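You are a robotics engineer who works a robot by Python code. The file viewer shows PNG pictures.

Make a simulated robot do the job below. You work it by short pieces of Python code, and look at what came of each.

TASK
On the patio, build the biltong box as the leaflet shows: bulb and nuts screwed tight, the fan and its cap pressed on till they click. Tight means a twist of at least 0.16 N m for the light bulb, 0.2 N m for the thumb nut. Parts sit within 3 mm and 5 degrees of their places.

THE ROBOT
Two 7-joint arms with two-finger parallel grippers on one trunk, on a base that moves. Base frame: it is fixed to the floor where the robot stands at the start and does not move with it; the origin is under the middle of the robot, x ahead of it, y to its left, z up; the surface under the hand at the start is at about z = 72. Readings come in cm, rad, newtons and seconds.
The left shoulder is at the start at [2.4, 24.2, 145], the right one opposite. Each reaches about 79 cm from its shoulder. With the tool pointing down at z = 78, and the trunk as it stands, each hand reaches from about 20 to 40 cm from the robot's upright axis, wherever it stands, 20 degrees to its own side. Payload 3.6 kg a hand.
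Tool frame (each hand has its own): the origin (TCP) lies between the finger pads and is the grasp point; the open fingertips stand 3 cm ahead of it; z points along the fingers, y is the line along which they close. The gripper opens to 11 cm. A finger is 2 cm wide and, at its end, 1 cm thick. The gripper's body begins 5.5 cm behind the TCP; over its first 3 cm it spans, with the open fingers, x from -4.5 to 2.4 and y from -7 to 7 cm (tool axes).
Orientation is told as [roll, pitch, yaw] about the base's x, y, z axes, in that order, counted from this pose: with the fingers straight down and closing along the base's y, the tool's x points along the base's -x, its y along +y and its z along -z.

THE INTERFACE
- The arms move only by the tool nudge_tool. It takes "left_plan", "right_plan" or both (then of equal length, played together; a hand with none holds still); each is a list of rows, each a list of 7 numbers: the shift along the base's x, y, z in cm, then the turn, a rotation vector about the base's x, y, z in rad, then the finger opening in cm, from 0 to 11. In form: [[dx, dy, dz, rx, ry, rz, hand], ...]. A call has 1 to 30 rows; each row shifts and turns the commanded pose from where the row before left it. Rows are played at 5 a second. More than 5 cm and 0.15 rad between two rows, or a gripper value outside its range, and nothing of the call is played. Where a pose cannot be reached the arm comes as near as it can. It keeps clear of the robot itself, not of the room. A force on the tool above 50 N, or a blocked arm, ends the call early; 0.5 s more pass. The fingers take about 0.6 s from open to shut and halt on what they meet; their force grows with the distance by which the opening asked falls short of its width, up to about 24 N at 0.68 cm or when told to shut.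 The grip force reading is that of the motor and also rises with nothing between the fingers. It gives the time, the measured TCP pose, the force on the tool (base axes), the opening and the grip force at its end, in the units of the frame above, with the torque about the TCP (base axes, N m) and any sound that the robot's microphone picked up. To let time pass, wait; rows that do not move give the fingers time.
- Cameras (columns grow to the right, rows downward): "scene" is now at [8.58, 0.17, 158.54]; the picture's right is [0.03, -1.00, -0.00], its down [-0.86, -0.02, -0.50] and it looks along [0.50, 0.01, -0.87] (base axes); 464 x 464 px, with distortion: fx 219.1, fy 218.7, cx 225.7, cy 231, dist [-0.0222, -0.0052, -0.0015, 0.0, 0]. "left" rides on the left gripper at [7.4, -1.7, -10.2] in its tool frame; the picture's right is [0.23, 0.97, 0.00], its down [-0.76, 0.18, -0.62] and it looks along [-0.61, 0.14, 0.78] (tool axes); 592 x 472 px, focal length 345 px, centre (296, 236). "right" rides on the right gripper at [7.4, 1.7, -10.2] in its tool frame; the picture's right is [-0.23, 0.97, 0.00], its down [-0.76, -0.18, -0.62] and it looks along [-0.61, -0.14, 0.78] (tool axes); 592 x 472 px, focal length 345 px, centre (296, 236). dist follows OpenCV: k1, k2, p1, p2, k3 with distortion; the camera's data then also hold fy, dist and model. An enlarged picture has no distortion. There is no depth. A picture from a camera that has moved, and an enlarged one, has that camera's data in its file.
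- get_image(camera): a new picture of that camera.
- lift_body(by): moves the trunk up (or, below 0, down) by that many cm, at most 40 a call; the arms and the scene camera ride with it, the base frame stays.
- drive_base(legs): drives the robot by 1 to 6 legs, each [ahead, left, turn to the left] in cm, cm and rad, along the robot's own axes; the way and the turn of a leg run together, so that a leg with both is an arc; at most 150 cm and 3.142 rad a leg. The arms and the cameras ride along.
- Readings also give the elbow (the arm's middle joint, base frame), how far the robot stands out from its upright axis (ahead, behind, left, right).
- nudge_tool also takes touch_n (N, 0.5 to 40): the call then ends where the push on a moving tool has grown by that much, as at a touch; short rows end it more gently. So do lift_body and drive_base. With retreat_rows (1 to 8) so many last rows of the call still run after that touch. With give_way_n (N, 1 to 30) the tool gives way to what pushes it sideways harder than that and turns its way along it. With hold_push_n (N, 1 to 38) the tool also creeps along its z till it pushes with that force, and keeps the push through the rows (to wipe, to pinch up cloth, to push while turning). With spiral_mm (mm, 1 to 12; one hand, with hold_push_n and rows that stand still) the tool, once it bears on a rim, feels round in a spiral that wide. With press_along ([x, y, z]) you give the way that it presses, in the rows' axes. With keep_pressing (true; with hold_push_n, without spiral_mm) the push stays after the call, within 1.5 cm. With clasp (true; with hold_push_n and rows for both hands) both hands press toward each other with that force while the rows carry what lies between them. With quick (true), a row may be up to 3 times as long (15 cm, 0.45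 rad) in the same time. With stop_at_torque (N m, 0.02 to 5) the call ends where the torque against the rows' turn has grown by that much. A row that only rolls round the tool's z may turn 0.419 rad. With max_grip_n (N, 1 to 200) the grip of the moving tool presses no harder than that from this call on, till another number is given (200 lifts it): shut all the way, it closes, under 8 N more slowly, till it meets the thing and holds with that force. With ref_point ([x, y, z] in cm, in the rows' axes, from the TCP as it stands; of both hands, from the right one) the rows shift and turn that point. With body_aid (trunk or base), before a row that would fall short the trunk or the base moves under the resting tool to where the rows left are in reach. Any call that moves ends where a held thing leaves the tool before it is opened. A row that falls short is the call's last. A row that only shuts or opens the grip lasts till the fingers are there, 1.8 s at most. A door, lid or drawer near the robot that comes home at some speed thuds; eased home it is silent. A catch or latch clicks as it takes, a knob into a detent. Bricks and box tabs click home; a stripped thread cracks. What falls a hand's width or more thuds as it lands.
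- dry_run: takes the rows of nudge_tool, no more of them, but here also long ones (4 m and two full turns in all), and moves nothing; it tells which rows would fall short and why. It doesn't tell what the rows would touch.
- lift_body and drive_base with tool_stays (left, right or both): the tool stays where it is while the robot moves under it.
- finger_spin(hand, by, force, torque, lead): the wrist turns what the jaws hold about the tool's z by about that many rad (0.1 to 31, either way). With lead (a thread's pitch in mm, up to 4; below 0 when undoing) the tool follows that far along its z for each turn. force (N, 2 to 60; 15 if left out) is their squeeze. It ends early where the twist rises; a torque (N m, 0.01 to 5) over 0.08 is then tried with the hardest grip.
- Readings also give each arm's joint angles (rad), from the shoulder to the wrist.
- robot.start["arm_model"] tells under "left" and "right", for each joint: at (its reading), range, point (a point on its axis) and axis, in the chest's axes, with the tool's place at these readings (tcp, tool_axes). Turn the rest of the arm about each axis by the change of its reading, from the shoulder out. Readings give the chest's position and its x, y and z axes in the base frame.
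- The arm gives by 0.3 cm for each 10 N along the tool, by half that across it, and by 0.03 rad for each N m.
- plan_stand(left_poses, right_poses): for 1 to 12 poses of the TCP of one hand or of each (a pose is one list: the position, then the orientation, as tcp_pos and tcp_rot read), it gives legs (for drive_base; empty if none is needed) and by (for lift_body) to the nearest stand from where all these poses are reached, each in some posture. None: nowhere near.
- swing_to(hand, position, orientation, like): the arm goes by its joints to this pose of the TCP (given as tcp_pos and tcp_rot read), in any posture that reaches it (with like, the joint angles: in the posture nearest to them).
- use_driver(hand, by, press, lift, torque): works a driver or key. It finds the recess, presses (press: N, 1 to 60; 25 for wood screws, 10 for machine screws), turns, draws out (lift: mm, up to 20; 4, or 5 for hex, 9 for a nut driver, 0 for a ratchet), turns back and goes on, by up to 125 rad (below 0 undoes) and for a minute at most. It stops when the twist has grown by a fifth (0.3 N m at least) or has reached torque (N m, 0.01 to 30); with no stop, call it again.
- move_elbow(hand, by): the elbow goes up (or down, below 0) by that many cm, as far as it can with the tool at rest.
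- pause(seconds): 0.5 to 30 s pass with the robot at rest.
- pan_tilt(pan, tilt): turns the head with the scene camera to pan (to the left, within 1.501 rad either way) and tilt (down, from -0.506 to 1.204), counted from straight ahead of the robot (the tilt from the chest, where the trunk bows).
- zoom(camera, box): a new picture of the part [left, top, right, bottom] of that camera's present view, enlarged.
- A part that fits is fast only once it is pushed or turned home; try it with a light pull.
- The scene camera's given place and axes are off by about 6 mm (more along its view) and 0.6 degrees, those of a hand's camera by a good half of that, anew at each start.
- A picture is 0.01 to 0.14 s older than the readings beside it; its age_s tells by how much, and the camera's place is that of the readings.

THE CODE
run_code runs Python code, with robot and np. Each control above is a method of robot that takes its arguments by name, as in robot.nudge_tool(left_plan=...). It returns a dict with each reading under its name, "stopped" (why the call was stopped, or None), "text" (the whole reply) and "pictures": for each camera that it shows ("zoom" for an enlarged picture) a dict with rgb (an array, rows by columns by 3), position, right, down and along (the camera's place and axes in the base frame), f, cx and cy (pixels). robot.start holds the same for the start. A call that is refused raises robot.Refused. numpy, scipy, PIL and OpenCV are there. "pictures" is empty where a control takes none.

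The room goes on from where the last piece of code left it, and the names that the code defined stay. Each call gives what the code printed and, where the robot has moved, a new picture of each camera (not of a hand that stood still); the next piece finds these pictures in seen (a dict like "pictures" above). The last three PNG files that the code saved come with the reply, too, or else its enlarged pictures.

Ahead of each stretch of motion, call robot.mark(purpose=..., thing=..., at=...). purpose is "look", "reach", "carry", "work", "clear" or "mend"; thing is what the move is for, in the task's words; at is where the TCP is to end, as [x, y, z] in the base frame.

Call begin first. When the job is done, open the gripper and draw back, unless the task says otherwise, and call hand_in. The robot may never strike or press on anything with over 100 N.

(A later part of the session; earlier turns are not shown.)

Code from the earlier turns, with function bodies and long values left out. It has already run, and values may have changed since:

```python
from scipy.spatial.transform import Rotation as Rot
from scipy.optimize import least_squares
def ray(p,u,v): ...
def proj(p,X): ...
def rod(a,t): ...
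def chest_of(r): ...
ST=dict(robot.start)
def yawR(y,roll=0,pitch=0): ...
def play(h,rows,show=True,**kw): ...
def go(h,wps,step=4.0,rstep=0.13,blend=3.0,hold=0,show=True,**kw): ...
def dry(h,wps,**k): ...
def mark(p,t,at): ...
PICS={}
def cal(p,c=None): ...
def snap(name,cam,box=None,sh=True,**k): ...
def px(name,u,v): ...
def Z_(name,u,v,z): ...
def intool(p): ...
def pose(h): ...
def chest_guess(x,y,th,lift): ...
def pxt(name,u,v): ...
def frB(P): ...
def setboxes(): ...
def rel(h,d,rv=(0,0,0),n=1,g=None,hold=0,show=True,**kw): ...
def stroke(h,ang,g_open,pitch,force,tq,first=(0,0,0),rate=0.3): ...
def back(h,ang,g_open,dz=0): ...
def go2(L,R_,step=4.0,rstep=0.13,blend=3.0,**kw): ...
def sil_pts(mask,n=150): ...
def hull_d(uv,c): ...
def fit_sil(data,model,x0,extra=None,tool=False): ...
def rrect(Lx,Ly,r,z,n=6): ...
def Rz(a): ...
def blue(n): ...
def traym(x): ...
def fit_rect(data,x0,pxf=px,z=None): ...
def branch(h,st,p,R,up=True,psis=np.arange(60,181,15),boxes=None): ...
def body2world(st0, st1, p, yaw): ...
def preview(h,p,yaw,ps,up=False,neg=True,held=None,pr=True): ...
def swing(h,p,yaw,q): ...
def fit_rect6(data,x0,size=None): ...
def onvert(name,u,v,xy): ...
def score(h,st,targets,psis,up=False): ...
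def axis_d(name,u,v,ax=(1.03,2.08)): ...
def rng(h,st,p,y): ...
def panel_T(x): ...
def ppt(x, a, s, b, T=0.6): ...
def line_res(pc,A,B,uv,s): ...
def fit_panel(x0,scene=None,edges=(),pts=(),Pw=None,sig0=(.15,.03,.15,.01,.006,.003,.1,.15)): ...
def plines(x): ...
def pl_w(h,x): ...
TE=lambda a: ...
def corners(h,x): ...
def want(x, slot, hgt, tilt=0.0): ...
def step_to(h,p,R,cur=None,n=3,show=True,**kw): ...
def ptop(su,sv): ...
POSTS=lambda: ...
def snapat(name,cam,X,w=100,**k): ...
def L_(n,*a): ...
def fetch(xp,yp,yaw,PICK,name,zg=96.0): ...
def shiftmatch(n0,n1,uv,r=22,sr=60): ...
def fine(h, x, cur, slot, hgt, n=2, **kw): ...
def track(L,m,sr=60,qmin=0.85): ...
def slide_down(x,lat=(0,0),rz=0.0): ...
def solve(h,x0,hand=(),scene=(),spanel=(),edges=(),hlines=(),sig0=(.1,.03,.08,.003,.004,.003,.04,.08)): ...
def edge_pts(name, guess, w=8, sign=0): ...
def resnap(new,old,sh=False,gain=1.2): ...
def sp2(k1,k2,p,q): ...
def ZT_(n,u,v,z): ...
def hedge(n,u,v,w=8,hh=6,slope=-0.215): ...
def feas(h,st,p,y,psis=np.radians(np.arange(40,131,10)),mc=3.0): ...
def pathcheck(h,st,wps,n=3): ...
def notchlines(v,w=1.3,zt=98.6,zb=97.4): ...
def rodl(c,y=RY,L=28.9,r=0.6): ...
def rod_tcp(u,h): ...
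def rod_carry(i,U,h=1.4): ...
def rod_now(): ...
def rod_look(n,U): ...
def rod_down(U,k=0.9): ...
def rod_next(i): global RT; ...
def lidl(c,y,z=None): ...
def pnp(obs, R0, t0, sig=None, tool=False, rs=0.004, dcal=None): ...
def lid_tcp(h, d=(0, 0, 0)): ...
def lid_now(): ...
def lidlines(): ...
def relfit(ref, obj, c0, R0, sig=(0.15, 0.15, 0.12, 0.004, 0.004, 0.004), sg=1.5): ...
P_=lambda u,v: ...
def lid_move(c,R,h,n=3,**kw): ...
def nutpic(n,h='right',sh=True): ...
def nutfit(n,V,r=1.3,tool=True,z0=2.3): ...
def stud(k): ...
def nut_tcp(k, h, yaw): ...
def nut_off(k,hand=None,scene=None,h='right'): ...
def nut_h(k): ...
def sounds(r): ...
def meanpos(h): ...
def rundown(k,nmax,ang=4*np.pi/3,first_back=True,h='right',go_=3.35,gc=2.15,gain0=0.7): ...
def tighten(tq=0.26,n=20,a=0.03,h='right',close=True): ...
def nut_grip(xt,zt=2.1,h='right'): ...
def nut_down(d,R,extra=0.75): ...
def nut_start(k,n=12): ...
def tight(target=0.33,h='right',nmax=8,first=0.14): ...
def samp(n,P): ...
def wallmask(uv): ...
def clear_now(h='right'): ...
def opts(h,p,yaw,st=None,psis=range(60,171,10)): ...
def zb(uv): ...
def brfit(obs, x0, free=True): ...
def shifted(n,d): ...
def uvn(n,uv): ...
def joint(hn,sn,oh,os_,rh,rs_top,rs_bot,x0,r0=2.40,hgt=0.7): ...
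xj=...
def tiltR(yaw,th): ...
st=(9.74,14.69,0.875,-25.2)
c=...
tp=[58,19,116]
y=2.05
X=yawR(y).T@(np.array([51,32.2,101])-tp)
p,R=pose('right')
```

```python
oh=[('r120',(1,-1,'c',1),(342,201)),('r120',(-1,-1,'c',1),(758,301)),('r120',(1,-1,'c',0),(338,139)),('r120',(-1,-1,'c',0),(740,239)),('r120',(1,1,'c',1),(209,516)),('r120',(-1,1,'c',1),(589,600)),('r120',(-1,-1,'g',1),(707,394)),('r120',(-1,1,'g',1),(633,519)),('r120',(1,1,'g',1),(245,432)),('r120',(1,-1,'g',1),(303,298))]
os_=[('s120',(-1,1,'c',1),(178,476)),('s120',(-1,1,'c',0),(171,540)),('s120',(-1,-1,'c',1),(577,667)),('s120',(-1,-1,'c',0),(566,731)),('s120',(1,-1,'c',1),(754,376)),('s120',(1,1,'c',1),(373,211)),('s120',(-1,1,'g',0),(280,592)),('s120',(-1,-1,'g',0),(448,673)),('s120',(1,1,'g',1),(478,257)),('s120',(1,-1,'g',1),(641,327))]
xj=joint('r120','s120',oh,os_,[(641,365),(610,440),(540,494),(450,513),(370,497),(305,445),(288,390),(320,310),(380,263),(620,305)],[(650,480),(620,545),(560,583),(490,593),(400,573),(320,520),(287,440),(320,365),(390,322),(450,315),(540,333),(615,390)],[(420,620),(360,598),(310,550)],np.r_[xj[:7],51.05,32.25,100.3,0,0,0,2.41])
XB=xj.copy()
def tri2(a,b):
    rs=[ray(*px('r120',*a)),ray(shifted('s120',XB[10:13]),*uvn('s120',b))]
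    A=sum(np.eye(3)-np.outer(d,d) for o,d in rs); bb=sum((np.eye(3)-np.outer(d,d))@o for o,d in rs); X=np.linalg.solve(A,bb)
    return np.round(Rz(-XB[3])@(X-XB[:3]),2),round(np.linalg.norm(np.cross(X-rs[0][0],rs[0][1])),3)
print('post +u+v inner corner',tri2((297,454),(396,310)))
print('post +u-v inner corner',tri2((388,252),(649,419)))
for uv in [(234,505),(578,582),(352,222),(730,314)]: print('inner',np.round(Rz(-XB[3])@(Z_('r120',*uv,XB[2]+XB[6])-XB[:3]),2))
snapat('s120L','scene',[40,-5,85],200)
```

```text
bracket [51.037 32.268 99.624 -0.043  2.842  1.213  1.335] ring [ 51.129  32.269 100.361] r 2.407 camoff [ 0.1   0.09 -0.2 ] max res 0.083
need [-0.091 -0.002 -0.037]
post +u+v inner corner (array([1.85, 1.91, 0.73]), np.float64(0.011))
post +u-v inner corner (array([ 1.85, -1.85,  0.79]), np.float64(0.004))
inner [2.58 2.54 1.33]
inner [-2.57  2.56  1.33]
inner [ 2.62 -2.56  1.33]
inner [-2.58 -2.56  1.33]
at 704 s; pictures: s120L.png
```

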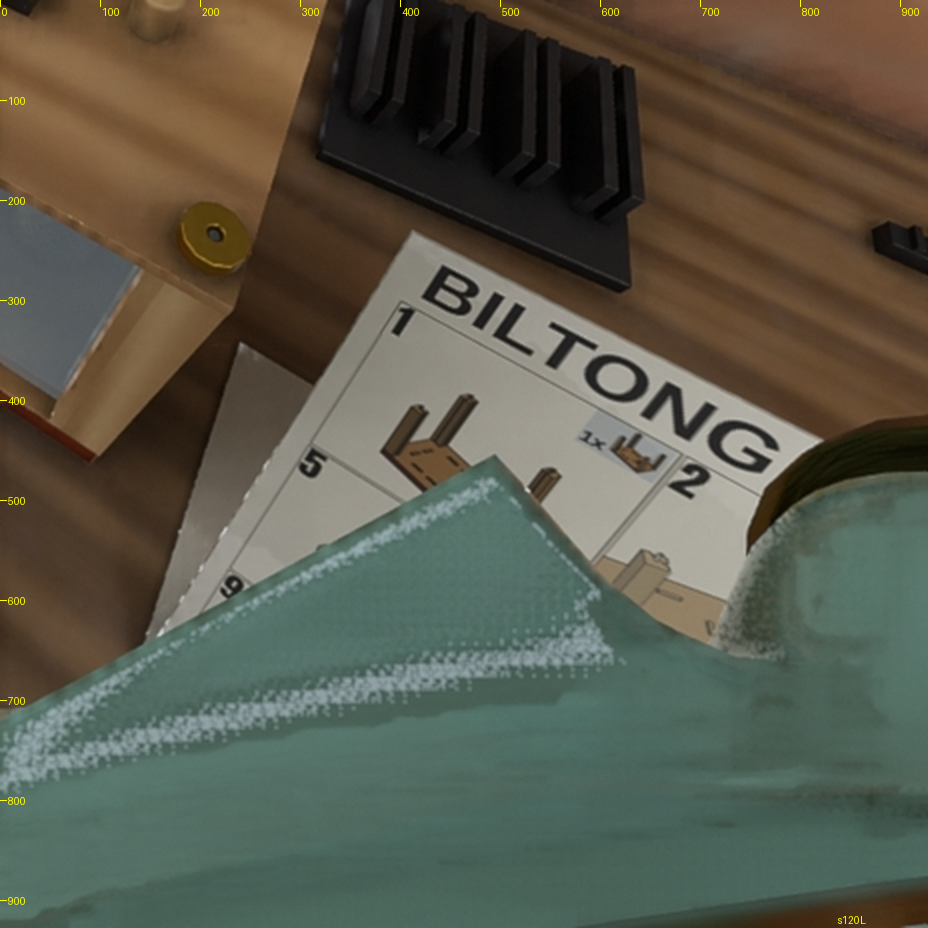

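```python
TH=0.30; Rp=tiltR(-0.743,TH); Kt=np.array([0,0,2.45])
fc=np.array([34.1,37.85,73.5]); pg=fc-Rp@Kt; pre=pg-5.0*Rp[:,2]; print(pg,pre)
wp=[(pg-13*Rp[:,2]+[-1.5,1.5,0],Rp,6.6),(pre,Rp,6.6)]
dry('left',wp)
mark('reach','fan',pg)
r=go('left',wp,step=3.5)
snap('l121','left',[170,70,430,278]); snapat('s121','scene',[34.1,37.85,74],60)
```

```text
[33.567 38.34  75.841] [32.479 39.339 80.617]
11 rows: every row is in reach
left joints allow a turn about the tool's z of: [3.491, -2.967]
left [32.61 39.39 80.59] rot [-0.002 -0.298 -0.743] (read [32.81, 39.36, 80.57] ) F [-0.3, 0.8, 0.1] T [0.01, 0.0, 0.03] gap 6.59 gf 0.1 
   q [0.958, 0.353, -1.48, 1.894, 1.353, -1.569, 0.33] elbow [3.79, 57.86, 99.5] psi [68, (5.5, 'box')]
   t 706.8 base [9.74, 14.69, 0.875] chest [12.96, 18.75, 120.23]
at 707 s; pictures: scene, left, l121.png, s121.png
```

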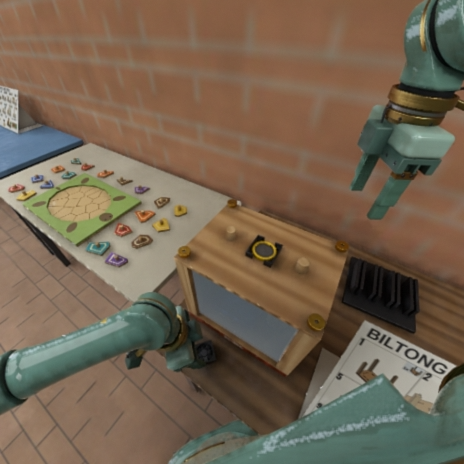

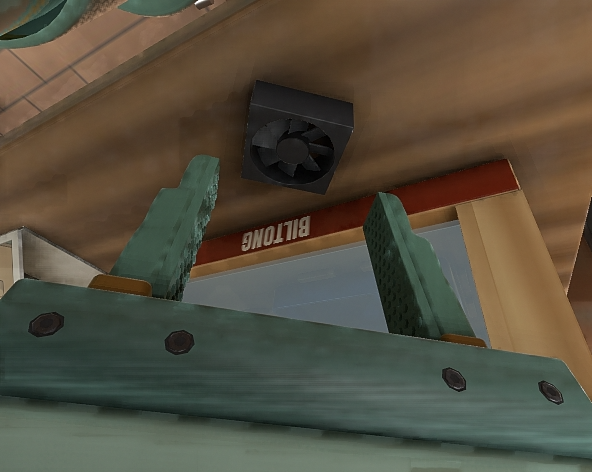

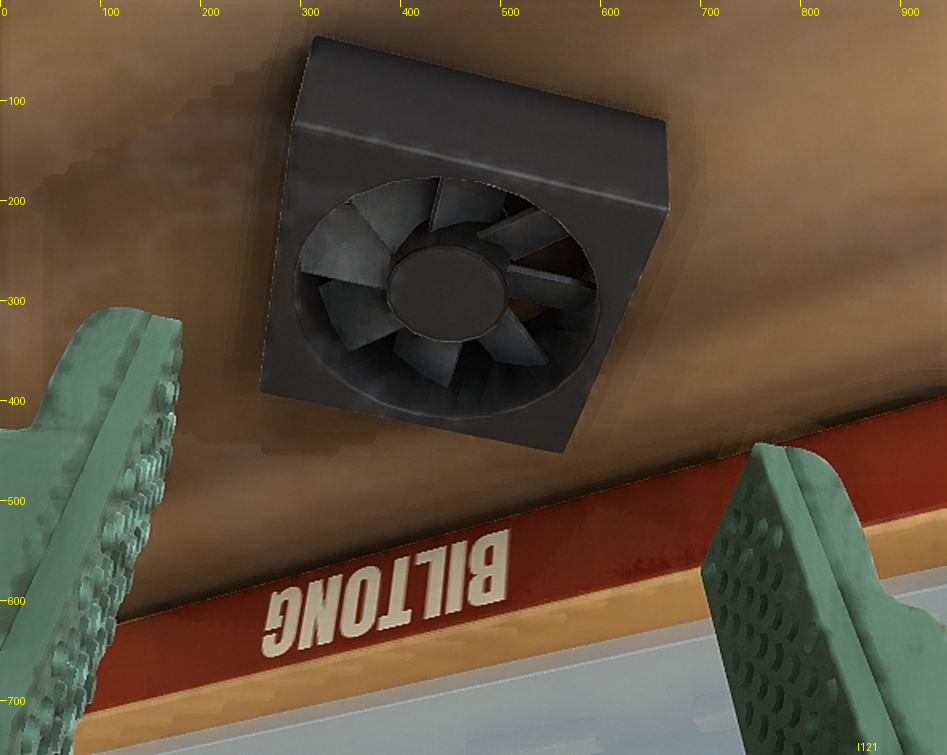

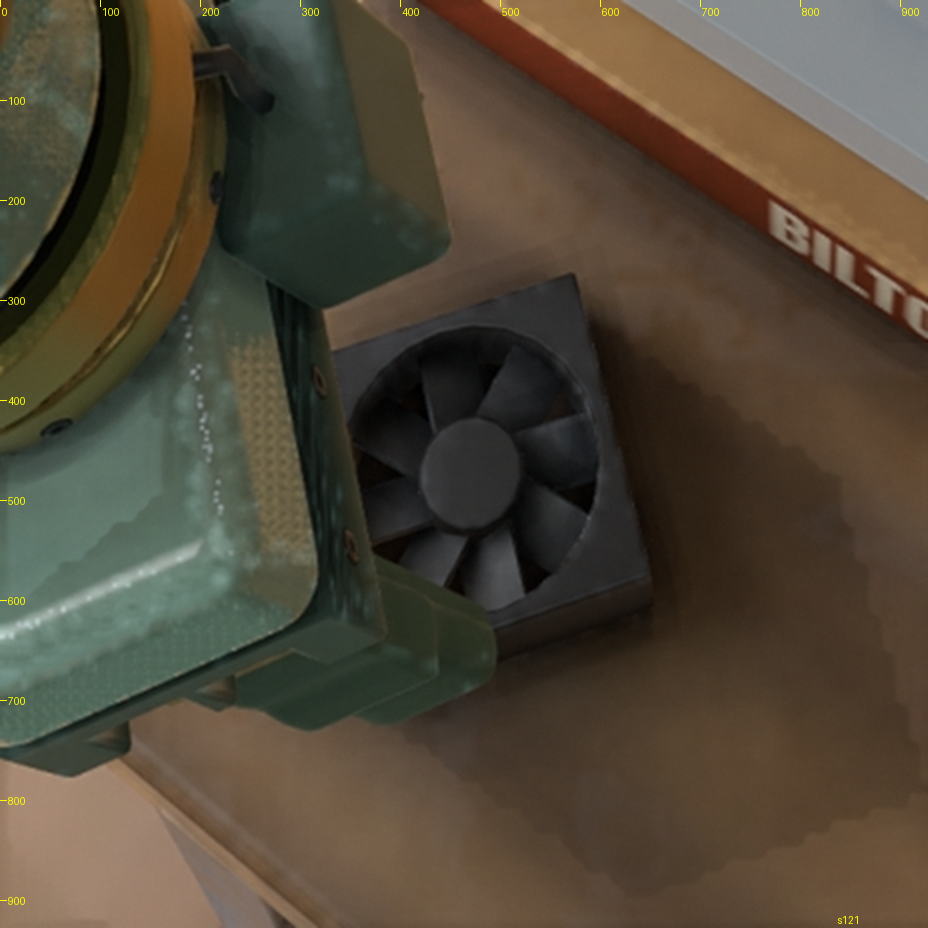

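```python
def fanfit(obs,x0,sig=0.15,fix=None):
    names=sorted({o[0] for o in obs if PICS[o[0]]['cam']=='scene'})
    def f(x):
        o=[]
        for n,(sa,sb,t),uv in obs:
            c=shifted(n,x[6:9]) if n in names else cal(PICS[n])
            P=x[:3]+Rz(x[3])@np.array([sa*x[4],sb*x[4],(t-1)*x[5]])
            o+=list((proj(c,P)[0]-uvn(n,uv))*PICS[n]['scale']/1.5)
        o+=list(x[6:9]/sig)
        if fix: o+=[(x[4]-fix[0])/0.005,(x[5]-fix[1])/0.02]
        return np.array(o)
    s=least_squares(f,np.r_[x0,0,0,0]); print(np.round(s.x,3),np.round(s.fun*1.5,1)); return s.x
of=[('l121',(-1,-1,1),(293,121)),('l121',(-1,1,1),(671,210)),('l121',(1,1,1),(563,454)),('l121',(1,-1,1),(259,390)),('l121',(-1,-1,0),(315,35)),('l121',(-1,1,0),(665,121))]
of2=[('s119f',(-1,1,1),(234,306)),('s119f',(1,1,1),(602,184)),('s119f',(1,-1,1),(703,587)),('s119f',(-1,-1,1),(314,721)),('s119f',(-1,-1,0),(328,765)),('s119f',(1,-1,0),(708,630))]
xf=fanfit(of+of2,[34.1,37.85,74,-0.743,2.5,2.0])
xf2=fanfit(of,[34.1,37.85,74,-0.743,2.5,2.0],fix=(2.5,2.0))
p,R=pose('left'); print(p,R.T@(xf[:3]-p),R.T@(xf2[:3]-p))
```

```text
[34.004 37.79  73.947 -0.744  2.471  1.951 -0.047  0.025  0.008] [ 0.9 -0.3 -1.7 -0.5 -0.7  0.2  0.3  1.8  0.3 -0.6  0.8 -0.2 -0.3 -0.6  0.3  0.6  0.5 -0.4 -0.   2.  -0.  -1.4 -0.5 -0.2 -0.5  0.2  0.1]
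[34.128 37.701 73.779 -0.744  2.501  1.989  0.     0.     0.   ] [ 0.9 -0.1 -1.7 -0.3 -0.7  0.3  0.3  1.9  0.5 -0.9  0.7 -0.5  0.   0.   0.   0.2 -0.9]
[32.607 39.388 80.589] [-0.068 -0.216  6.969] [-0.163 -0.197  7.174]
at 707 s; pictures: none, as the robot has not moved
```

```python
fc=np.array([34.04,37.76,73.9-0.42])+Rz(-0.744)@[0.06,0,0]; Rp=tiltR(-0.744,TH); pg=fc-Rp@Kt; print(pg)
r=go('left',[(pg,Rp,5.9)],step=1.5)
snap('l122','left',[170,70,430,278])
```

```text
[33.551 38.21  75.821]
left joints allow a turn about the tool's z of: [3.84, -3.142]
left [33.38 38.12 75.85] rot [ 0.003 -0.3   -0.746] (read [33.52, 38.18, 75.91] ) F [0.3, 0.1, 0.0] T [0.02, 0.04, -0.02] gap 5.89 gf 0.0 
   q [0.876, 0.297, -1.508, 1.754, 1.229, -1.461, 0.236] elbow [3.94, 56.07, 97.38] psi [65, (4.8, 'box')]
   t 708.7 base [9.74, 14.69, 0.875] chest [12.96, 18.74, 120.23]
at 709 s; pictures: scene, left, l122.png
```

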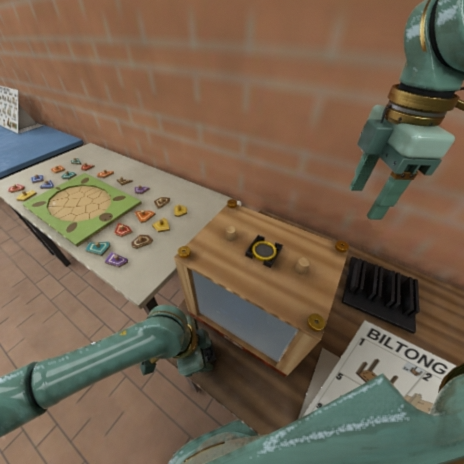

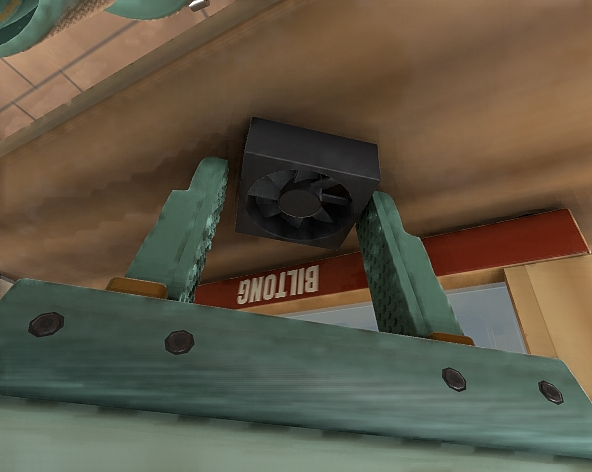

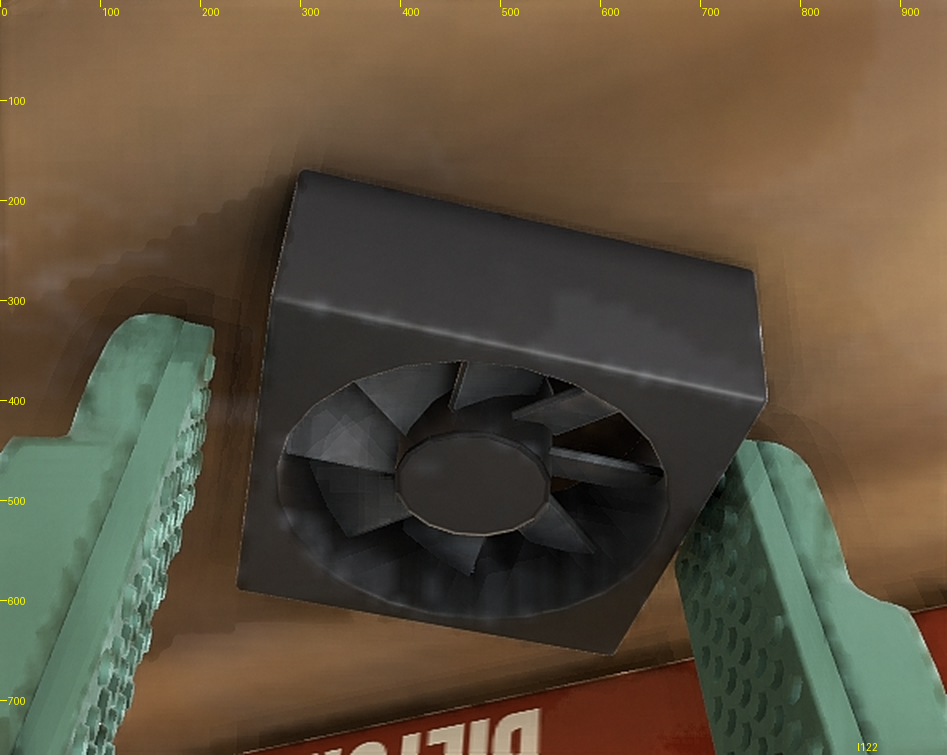

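```python
of3=[('l122',(-1,-1,1),(271,296)),('l122',(-1,1,1),(769,402)),('l122',(1,1,1),(613,656)),('l122',(1,-1,1),(236,589)),('l122',(-1,-1,0),(300,168)),('l122',(-1,1,0),(754,270))]
p,R=pose('left')
for fx in [(2.47,1.96),(2.5,1.99)]:
    x3=fanfit(of3,xf[:6],fix=fx); print('K rel fan top',np.round(Rz(-x3[3])@(p+R@Kt-x3[:3]),3),'tool',R.T@(x3[:3]-p))
x4=fanfit(of+of3,xf[:6])
for uv in [(215,326),(745,439)]:
    o,d=ray(*pxt('l122',*uv)); s=np.sign(uv[0]-400)*5.89/2; print(o+d*(s-o[1])/d[1])
```

```text
[33.907 37.8   74.014 -0.742  2.47   1.952  0.     0.     0.   ] [ 0.7  0.2 -1.2 -1.4 -0.4  1.1 -0.4  1.2  0.7 -0.4  0.4 -0.3  0.   0.   0.   0.1 -0.6]
K rel fan top [ 0.118 -0.121 -0.503] tool [-0.035  0.122  1.935]
[34.02  37.727 73.904 -0.742  2.501  1.979  0.     0.     0.   ] [ 0.7  0.3 -1.2 -1.4 -0.4  1.1 -0.4  1.3  0.8 -0.5  0.4 -0.4  0.   0.   0.   0.2 -0.8]
K rel fan top [-0.014 -0.144 -0.393] tool [-0.129  0.145  2.079]
[34.066 37.716 73.856 -0.743  2.504  1.967  0.     0.     0.   ] [-2.5 -1.  -2.2 -1.  -1.4  1.3 -2.2  2.8 -2.8 -1.4  0.2 -0.7  3.4  0.2 -0.7 -1.6  0.2  0.2  1.4  0.3  2.9  0.7  1.   0.8  0.   0.   0. ]
[ 1.353 -2.945  2.243]
[1.306 2.945 2.296]
at 709 s; pictures: none, as the robot has not moved
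```

```python
d=Rz(-0.743)@[0,0.12,0.02]
r=play('left',[[*map(float,d),0,0,0.002,5.3],[0,0,0,0,0,0,0],[0,0,0,0,0,0,0]],max_grip_n=200)
snap('l123','left',[170,70,430,278])
```

```text
left joints allow a turn about the tool's z of: [3.84, -3.142]
left [33.5 38.2 75.8] rot [ 0.003 -0.3   -0.742] (read [33.63, 38.3, 75.8] ) F [0.1, 0.7, 2.1] T [-0.03, 0.0, -0.01] gap 4.89 gf 24.3 
   q [0.876, 0.295, -1.506, 1.749, 1.23, -1.459, 0.237] elbow [3.94, 56.07, 97.38] psi [65, (4.7, 'box')]
   t 709.6 base [9.74, 14.69, 0.875] chest [12.95, 18.74, 120.23]
at 710 s; pictures: scene, left, l123.png
```

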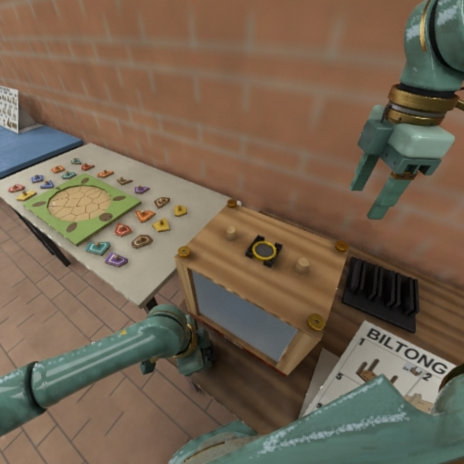

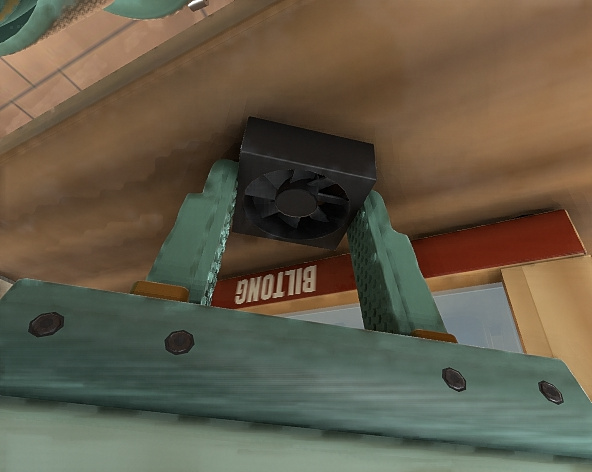

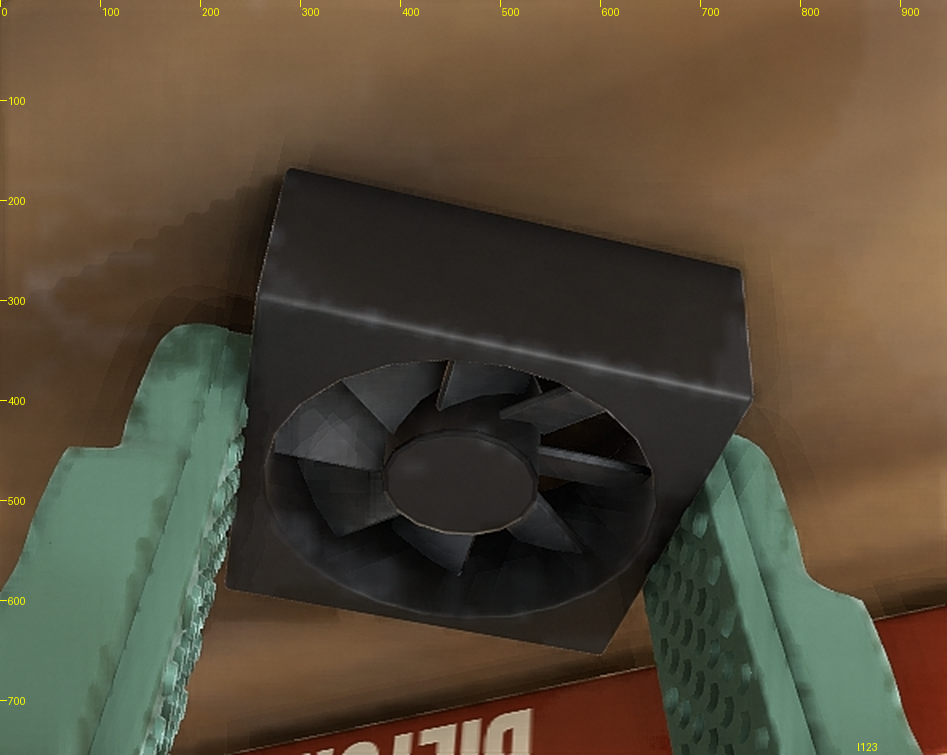

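```python
of4=[('l123',(-1,-1,1),(258,295)),('l123',(-1,1,1),(754,399)),('l123',(1,1,1),(602,655)),('l123',(1,-1,1),(224,588)),('l123',(-1,-1,0),(287,167)),('l123',(-1,1,0),(741,269))]
x5=fanfit(of4,xf[:6],fix=(2.49,1.98)); p,R=pose('left')
FT=R.T@(x5[:3]-p); FR_=R.T@Rz(x5[3]); print('fan top in tool',FT)
def fanpose(top,yaw):
    Rt=Rz(yaw)@FR_.T; return np.array(top,float)-Rt@FT,Rt
bxy=XB[:2]; by=-0.043
wp=[(*fanpose([33.6,37.9,79],-0.74),0),(*fanpose([32.6,37.0,102],-0.2),0),(*fanpose([37,35.6,106.3],-0.1),0),(*fanpose([48.5,32.6,106.0],by),0),(*fanpose([*bxy,103.9],by),0)]
dry('left',wp,step=3.5,blend=2.0)
mark('carry','fan',fanpose([*bxy,102.37],by)[0])
r=go('left',wp,step=3.5,blend=2.0)
snap('l124','left',[170,60,430,268]); snapat('r124','right',[51,32.2,101.6],130); snapat('s124','scene',[51,32.2,101.6],70)
```

```text
[34.04  37.706 73.863 -0.739  2.491  1.969  0.     0.     0.   ] [-0.4 -0.4 -0.7  0.1 -0.4  0.7  0.8  0.7  0.8 -0.6  0.  -0.3  0.   0.   0.   0.2 -0.8]
fan top in tool [-0.129  0.001  2.063]
16 rows: every row is in reach
left joints allow a turn about the tool's z of: [4.363, -1.745]
left [ 50.41  32.08 105.79] rot [ 0.    -0.3   -0.046] (read [50.41, 32.31, 105.77] ) F [-0.7, -0.2, -0.2] T [-0.02, 0.03, 0.03] gap 4.89 gf 24.1 
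   q [1.63, -0.284, -1.36, 1.414, 1.864, -1.902, 1.346] elbow [23.0, 50.68, 118.09] psi [83, (15.8, 'box')]
   t 713.4 base [9.74, 14.69, 0.875] chest [13.0, 18.7, 120.07]
at 713 s; pictures: scene, left, l124.png, r124.png, s124.png
```

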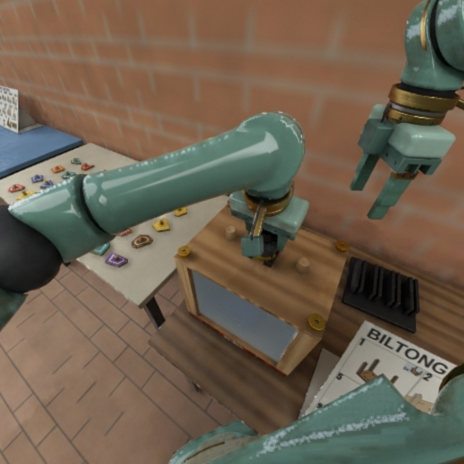

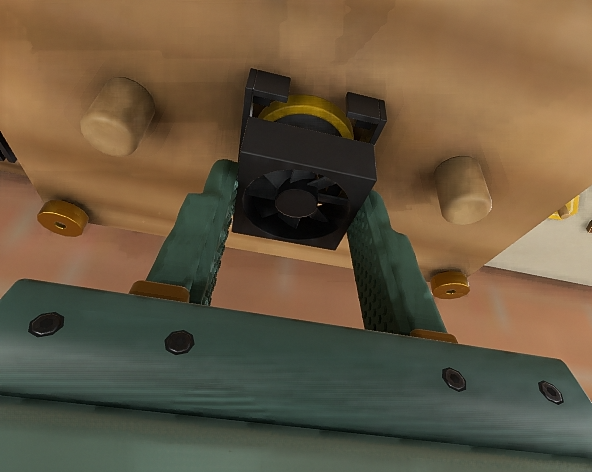

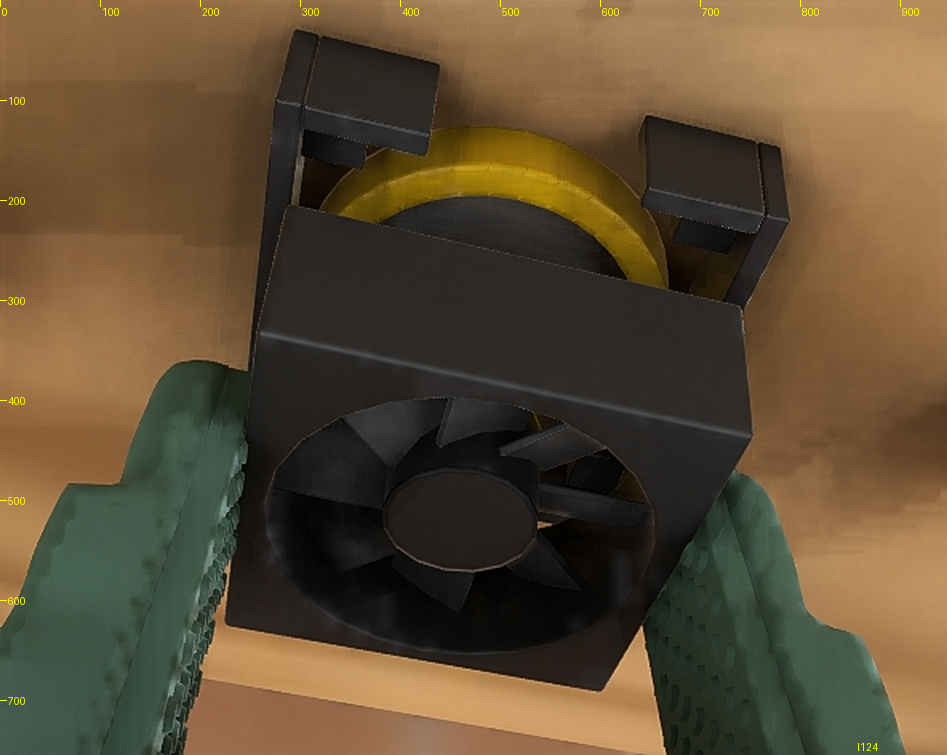

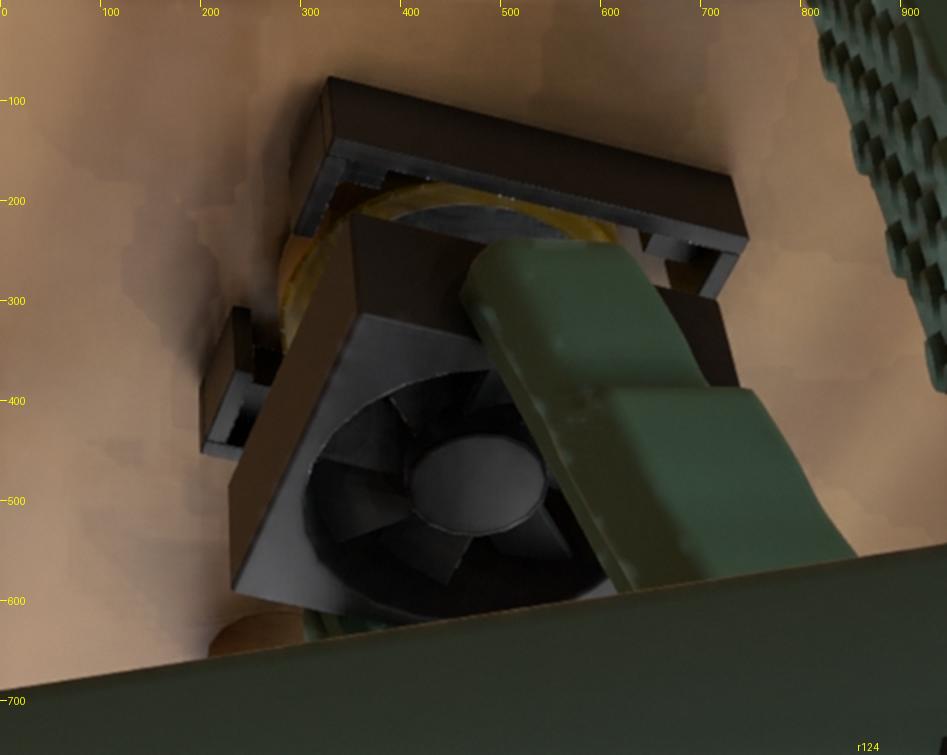

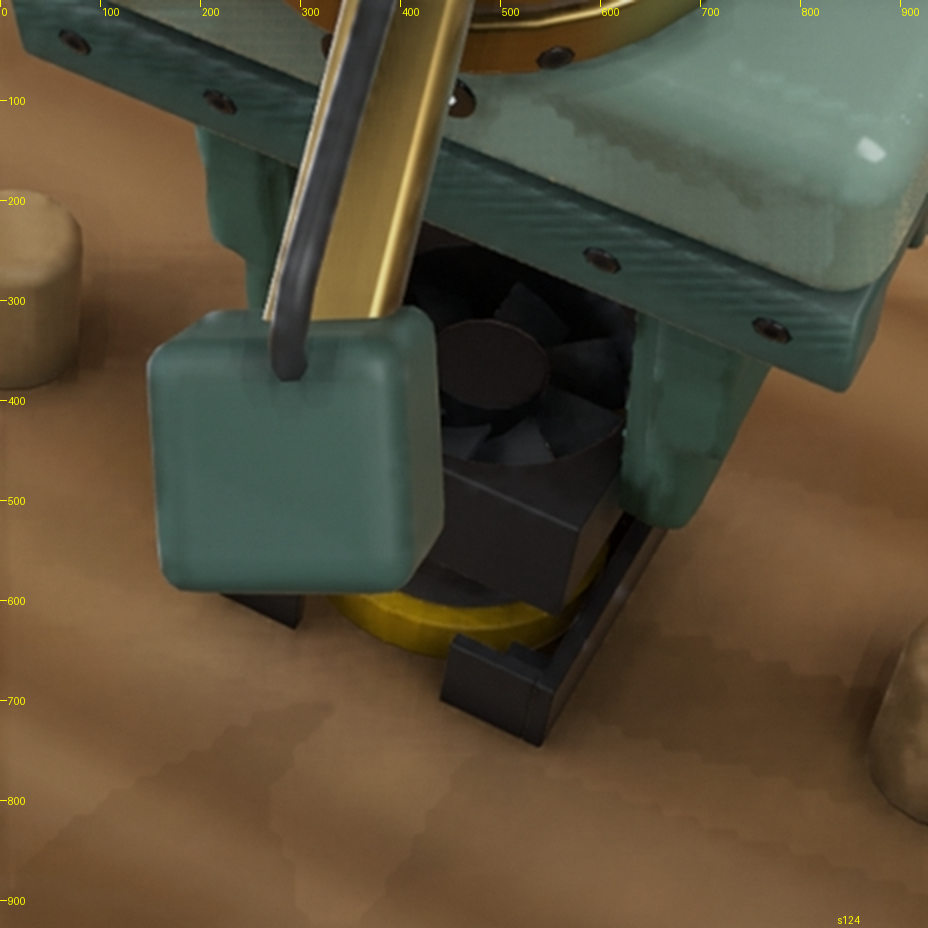

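```python
def pairfit(ob_b,ob_f,xf0,tilt=0.004):
    names=sorted({o[0] for o in ob_b+ob_f})
    def f(x):
        o=[]; C={n:shifted(n,x[13+3*i:16+3*i]) for i,n in enumerate(names)}
        Rf=Rot.from_rotvec([x[4],x[5],0]).as_matrix()@Rz(x[3])
        for n,(su,sv,k,t),uv in ob_b:
            P=XB[:3]+Rz(x[8])@np.array([su*x[9],sv*(x[9] if k=='c' else x[10]),x[11]*t]); o+=list((proj(C[n],P)[0]-uvn(n,uv))*PICS[n]['scale']/1.5)
        for n,(sa,sb,t),uv in ob_f:
            P=x[:3]+Rf@np.array([sa*x[6],sb*x[6],(t-1)*x[7]]); o+=list((proj(C[n],P)[0]-uvn(n,uv))*PICS[n]['scale']/1.5)
        o+=list(x[13:]/0.2)+[x[4]/tilt,x[5]/tilt,(x[6]-2.49)/0.01,(x[7]-1.98)/0.02,(x[8]+0.043)/0.01,(x[9]-2.845)/0.01,(x[10]-1.21)/0.02,(x[11]-1.34)/0.02,x[12]]
        return np.array(o)
    s=least_squares(f,np.r_[xf0,-0.043,0,0,2.49,1.98,-0.043,2.845,1.21,1.34,0,np.zeros(3*len(names))],x_scale='jac'); x=s.x; sd=np.sqrt(np.diag(np.linalg.inv(s.jac.T@s.jac)))
    Rf=Rot.from_rotvec([x[4],x[5],0]).as_matrix()
    print('fan bottom rel bracket floor',np.round(x[:3]-Rf[:,2]*x[7]-XB[:3],3),'sd',np.round(sd[:3],3),'dyaw',round(x[3]-x[8],4),'tilt',np.round(x[4:6],4),'sizes',np.round(x[[6,7,9,10,11]],3))
    print('res',np.round(s.fun[:2*len(ob_b+ob_f)]*1.5,1)); return x
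bl=lambda n,L:[(n,m,uv) for m,uv in L]
ob_b=bl('l124',[((-1,-1,'c',0),(296,29)),((-1,-1,'c',1),(276,99)),((-1,1,'c',0),(781,147)),((-1,1,'c',1),(790,220)),((-1,-1,'g',0),(440,64)),((-1,1,'g',0),(647,115))])+bl('r124',[((1,-1,'c',1),(332,138)),((-1,-1,'c',1),(750,238)),((1,-1,'c',0),(328,76)),((-1,-1,'c',0),(731,176)),((1,1,'c',1),(200,453))])+bl('s124',[((-1,-1,'c',1),(545,689)),((-1,-1,'c',0),(540,746)),((-1,-1,'g',0),(440,697)),((-1,1,'g',0),(296,629))])
ob_f=bl('l124',[((-1,-1,1),(258,332)),((-1,1,1),(754,436)),((1,1,1),(602,692)),((1,-1,1),(224,624)),((-1,-1,0),(287,204)),((-1,1,0),(741,306))])+bl('r124',[((1,-1,1),(361,313)),((1,-1,0),(351,213)),((-1,-1,0),(719,300)),((1,1,1),(232,592)),((1,1,0),(228,487))])+bl('s124',[((-1,-1,1),(577,530)),((-1,-1,0),(562,614))])
x6=pairfit(ob_b,ob_f,[51,32.2,103.9],tilt=0.02)
```

```text
fan bottom rel bracket floor [ 0.103 -0.082  2.392] sd [0.01  0.009 0.018] dyaw -0.0033 tilt [-0.005 -0.   ] sizes [2.48  1.945 2.849 1.217 1.35 ]
res [ 0.3  0.1  1.7 -0.6 -0.5  0.2 -0.  -0.7  0.4  0.2  0.1 -0.3  1.2 -0.4 -1.   0.8  0.  -0.1  0.1 -0.2  0.3  0.4  7.1  1.6 -1.8 -1.3 -1.4 -0.3 -0.8 -1.4 -0.8
 -0.4 -0.6 -0.4 -0.6  0.3  0.3  1.9 -0.2  0.1 -0.1  0.  -1.3  1.1 -0.2 -1.7  0.9  0.2 -0.7  0.4  0.9 -0.5  1.2 -0.4 -4.6  1.6]
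at 713 s; pictures: none, as the robot has not moved
```

```python
p,R=pose('left'); ref=R@FT-[0,0,1.96]
r=play('left',[[-0.07,0.06,-0.35,0.002,0,0.002,0],[-0.03,0.02,-0.35,0.001,0,0.001,0],[0,0,-0.18,0,0,0,0]],touch_n=4,ref_point=[float(v) for v in ref])
snap('l125','left',[170,60,430,268]); snapat('r125','right',[51,32.2,101.6],130)
```

```text
left joints allow a turn about the tool's z of: [4.363, -1.745]
left [ 50.37  32.33 105.03] rot [-0.001 -0.3   -0.046] (read [50.35, 32.46, 104.94] ) F [1.1, 0.7, 0.1] T [0.02, -0.01, 0.02] gap 4.89 gf 24.0 
   q [1.613, -0.278, -1.372, 1.422, 1.845, -1.892, 1.34] elbow [22.85, 50.79, 117.71] psi [83, (15.2, 'box')]
   t 714.3 base [9.74, 14.69, 0.875] chest [13.01, 18.69, 120.07]
at 714 s; pictures: scene, left, l125.png, r125.png
```

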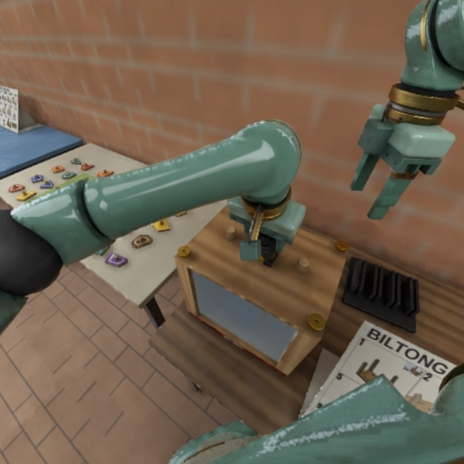

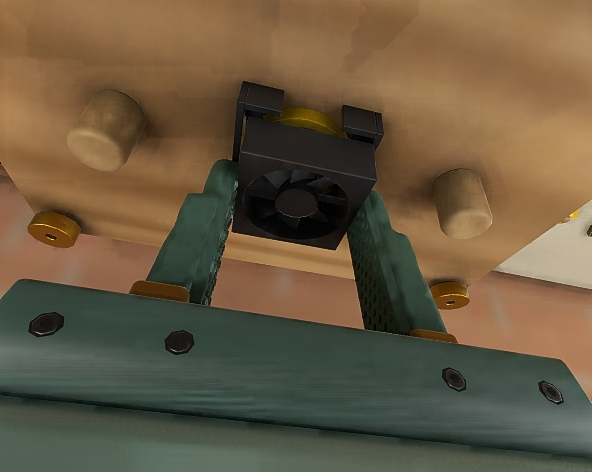

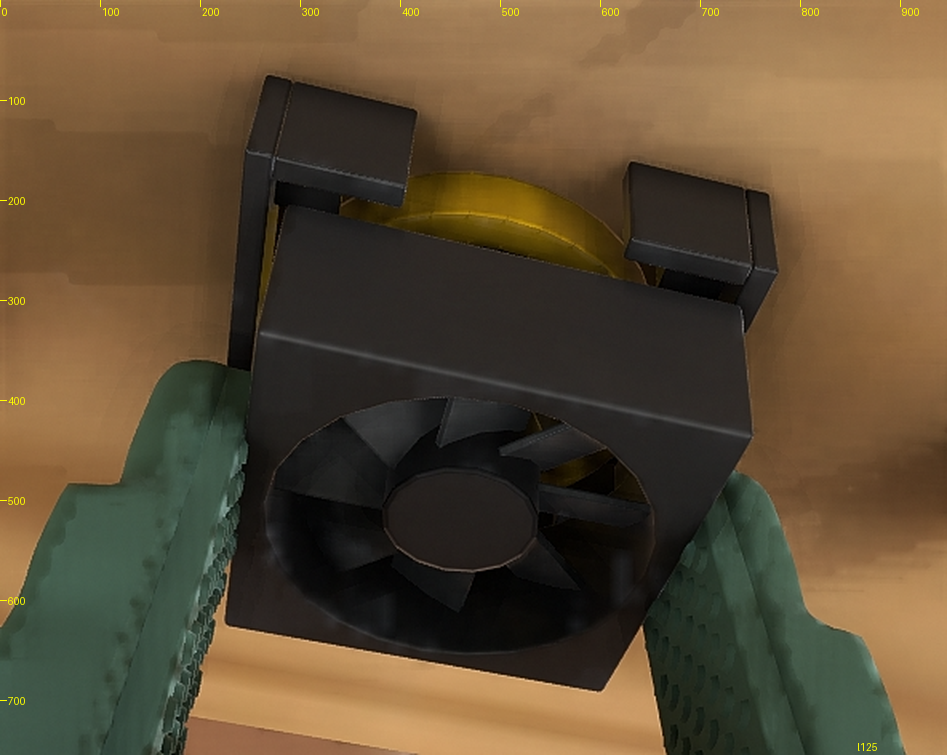

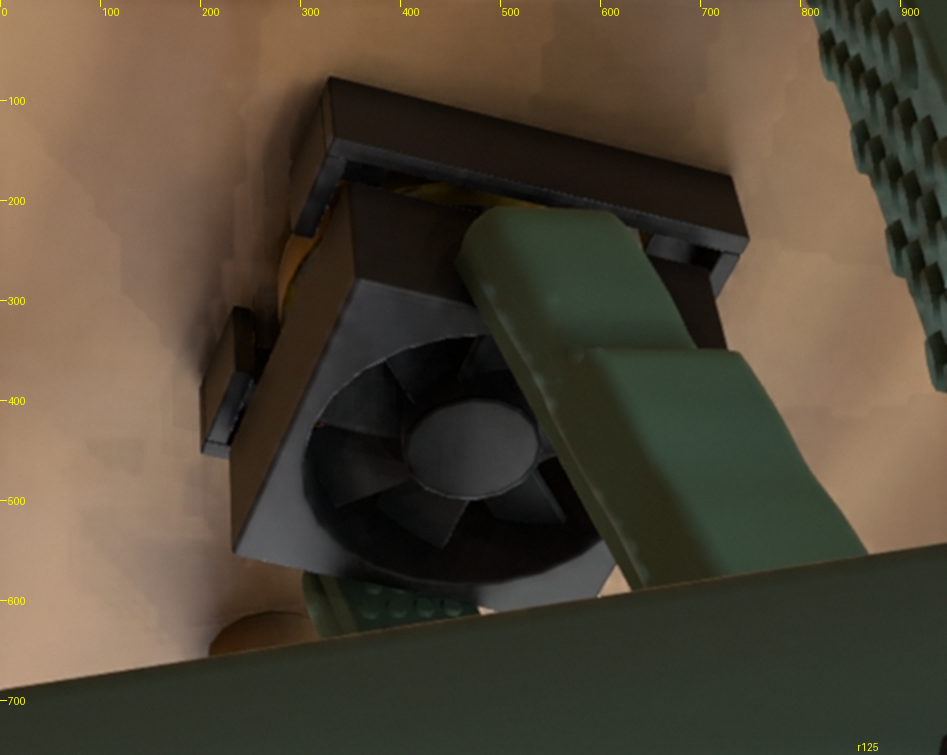

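```python
BR_R=[((1,-1,'c',1),(332,138)),((-1,-1,'c',1),(750,238)),((1,-1,'c',0),(328,76)),((-1,-1,'c',0),(731,176)),((1,1,'c',1),(200,453))]
FL_=[((-1,-1,1),(258,332)),((-1,1,1),(754,436)),((1,1,1),(602,692)),((1,-1,1),(224,624)),((-1,-1,0),(287,204)),((-1,1,0),(741,306))]
ob_b=bl('l125',[((-1,-1,'c',0),(267,74)),((-1,-1,'c',1),(246,150)),((-1,1,'c',0),(769,194)),((-1,1,'c',1),(779,271)),((-1,-1,'g',0),(417,110)),((-1,1,'g',0),(630,161))])+bl('r125',BR_R)
ob_f=bl('l125',FL_)+bl('r125',[((1,-1,1),(358,279)),((1,-1,0),(348,181)),((-1,-1,0),(708,267)),((1,1,1),(234,552)),((1,1,0),(229,451))])
x6=pairfit(ob_b,ob_f,[51,32.2,103.1],tilt=0.02)
```

```text
fan bottom rel bracket floor [0.035 0.099 1.507] sd [0.01  0.01  0.018] dyaw -0.0056 tilt [-0.005  0.001] sizes [2.479 1.959 2.853 1.211 1.348]
res [ 0.   0.9 -0.2 -0.6  0.6  0.  -0.4  0.2  0.3  0.6  0.4  0.1  1.1 -0.4 -0.9  0.  -0.1 -0.1  0.2 -0.8  1.   0.2 -0.5 -0.4 -0.6 -0.  -0.6  0.   0.5  1.2  0.6
 -1.   0.1 -0.7 -0.8  0.2  0.7 -1.   0.   0.8 -1.9  1.3  0.8 -0.1]
at 714 s; pictures: none, as the robot has not moved
```

```python
r=play('left',[[-0.03,-0.075,-0.03,0.003,0,0.005,0],[0,0,-0.05,0,0,0,0]]+[[0,0,-0.13,0,0,0,0]]*6,touch_n=5,ref_point=[float(v) for v in ref])
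print(sounds(r))
snap('l126','left',[170,60,430,268]); snapat('r126','right',[51,32.2,101.6],130)
```

```text
STOPPED: stopped in row 8 (left hand): the force on the tool changed by as much as was asked; the commanded pose now lies on the row's line, as far along as the tool got
left joints allow a turn about the tool's z of: [4.363, -1.745] | heard: snap | stopped in row 8 (left hand): the force on the tool changed by as much as was asked; the commanded pose now lies on the row's line, as far along as the tool got
left [ 50.19  32.2  104.29] rot [ 0.005 -0.301 -0.039] (read [50.28, 32.34, 104.37] ) F [0.9, 0.7, -0.7] T [-0.01, -0.02, -0.01] gap 4.89 gf 23.8 
   q [1.604, -0.278, -1.386, 1.429, 1.827, -1.881, 1.353] elbow [23.11, 51.07, 116.91] psi [83, (14.8, 'box')]
   t 716.6 base [9.74, 14.69, 0.875] chest [13.03, 18.7, 120.07]
['heard: snap']
at 717 s; pictures: scene, left, l126.png, r126.png
```

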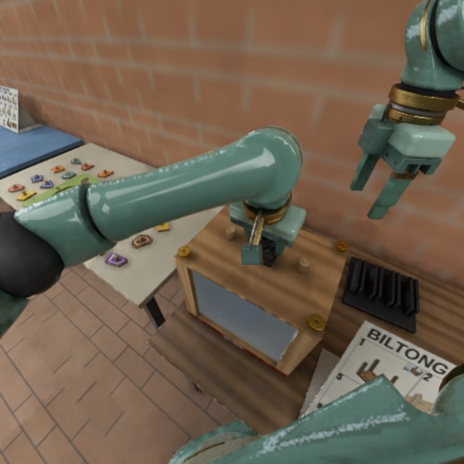

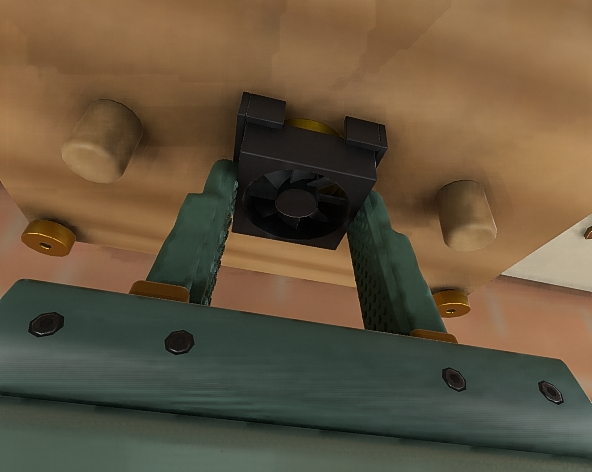

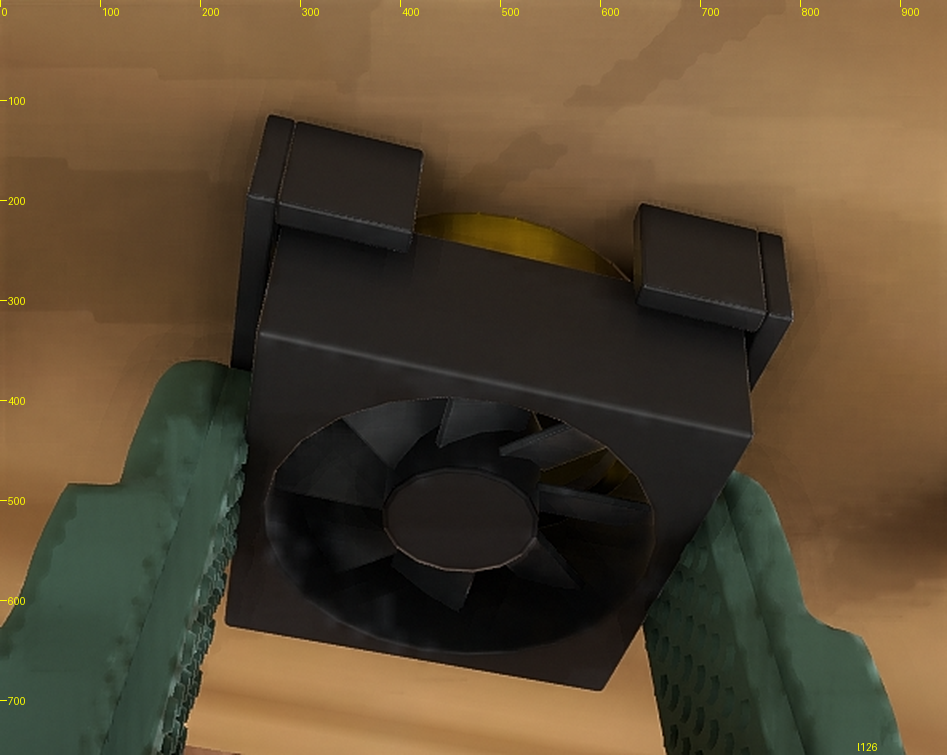

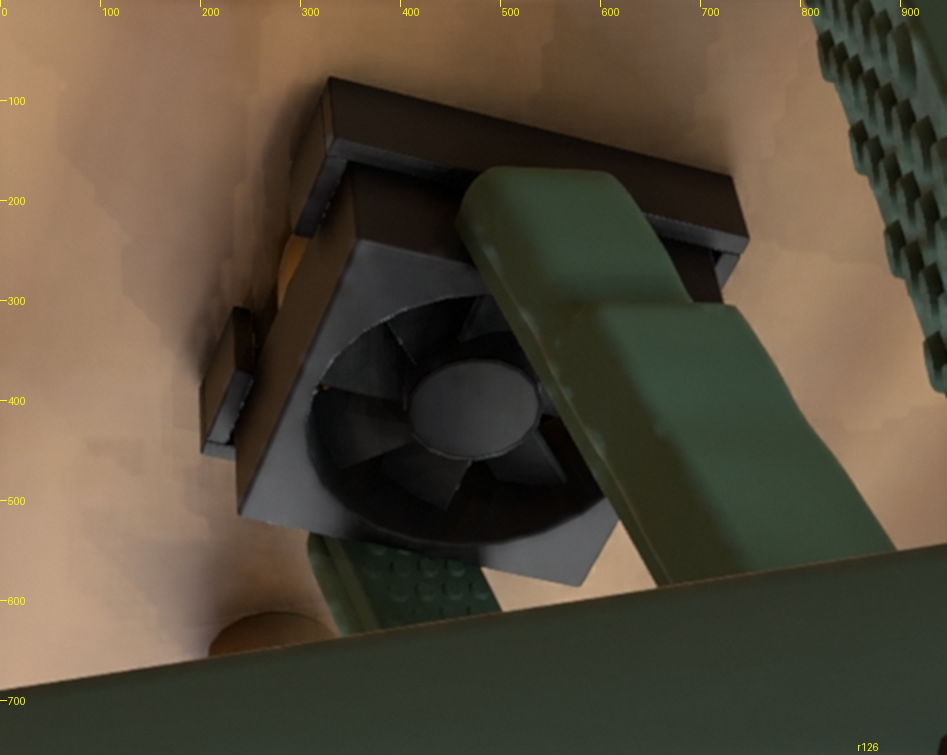

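```python
ob_b=bl('l126',[((-1,-1,'c',0),(270,114)),((-1,-1,'c',1),(247,194)),((-1,1,'c',0),(783,236)),((-1,1,'c',1),(794,319)),((-1,-1,'g',0),(423,151)),((-1,1,'g',0),(641,203))])+bl('r126',BR_R)
ob_f=bl('l126',FL_[:4])+bl('r126',[((1,-1,1),(358,239)),((1,1,1),(239,514)),((-1,1,1),(580,587))])
x6=pairfit(ob_b,ob_f,[51,32.2,102.4],tilt=0.02)
```

```text
fan bottom rel bracket floor [-0.017 -0.009  0.825] sd [0.012 0.01  0.018] dyaw 0.003 tilt [-0.001  0.003] sizes [2.478 1.98  2.852 1.21  1.348]
res [-1.2  0.3  0.9 -0.1 -0.   0.7 -0.3 -0.4  0.3  0.1  0.3 -0.   1.  -0.4 -0.9  0.3 -0.2 -0.   0.1 -0.6  0.5  0.5 -0.4 -0.4  0.4 -0.  -0.5 -0.7  0.3  0.7  0.3
 -0.4 -1.4  0.4  0.6  0.2]
at 717 s; pictures: none, as the robot has not moved
```

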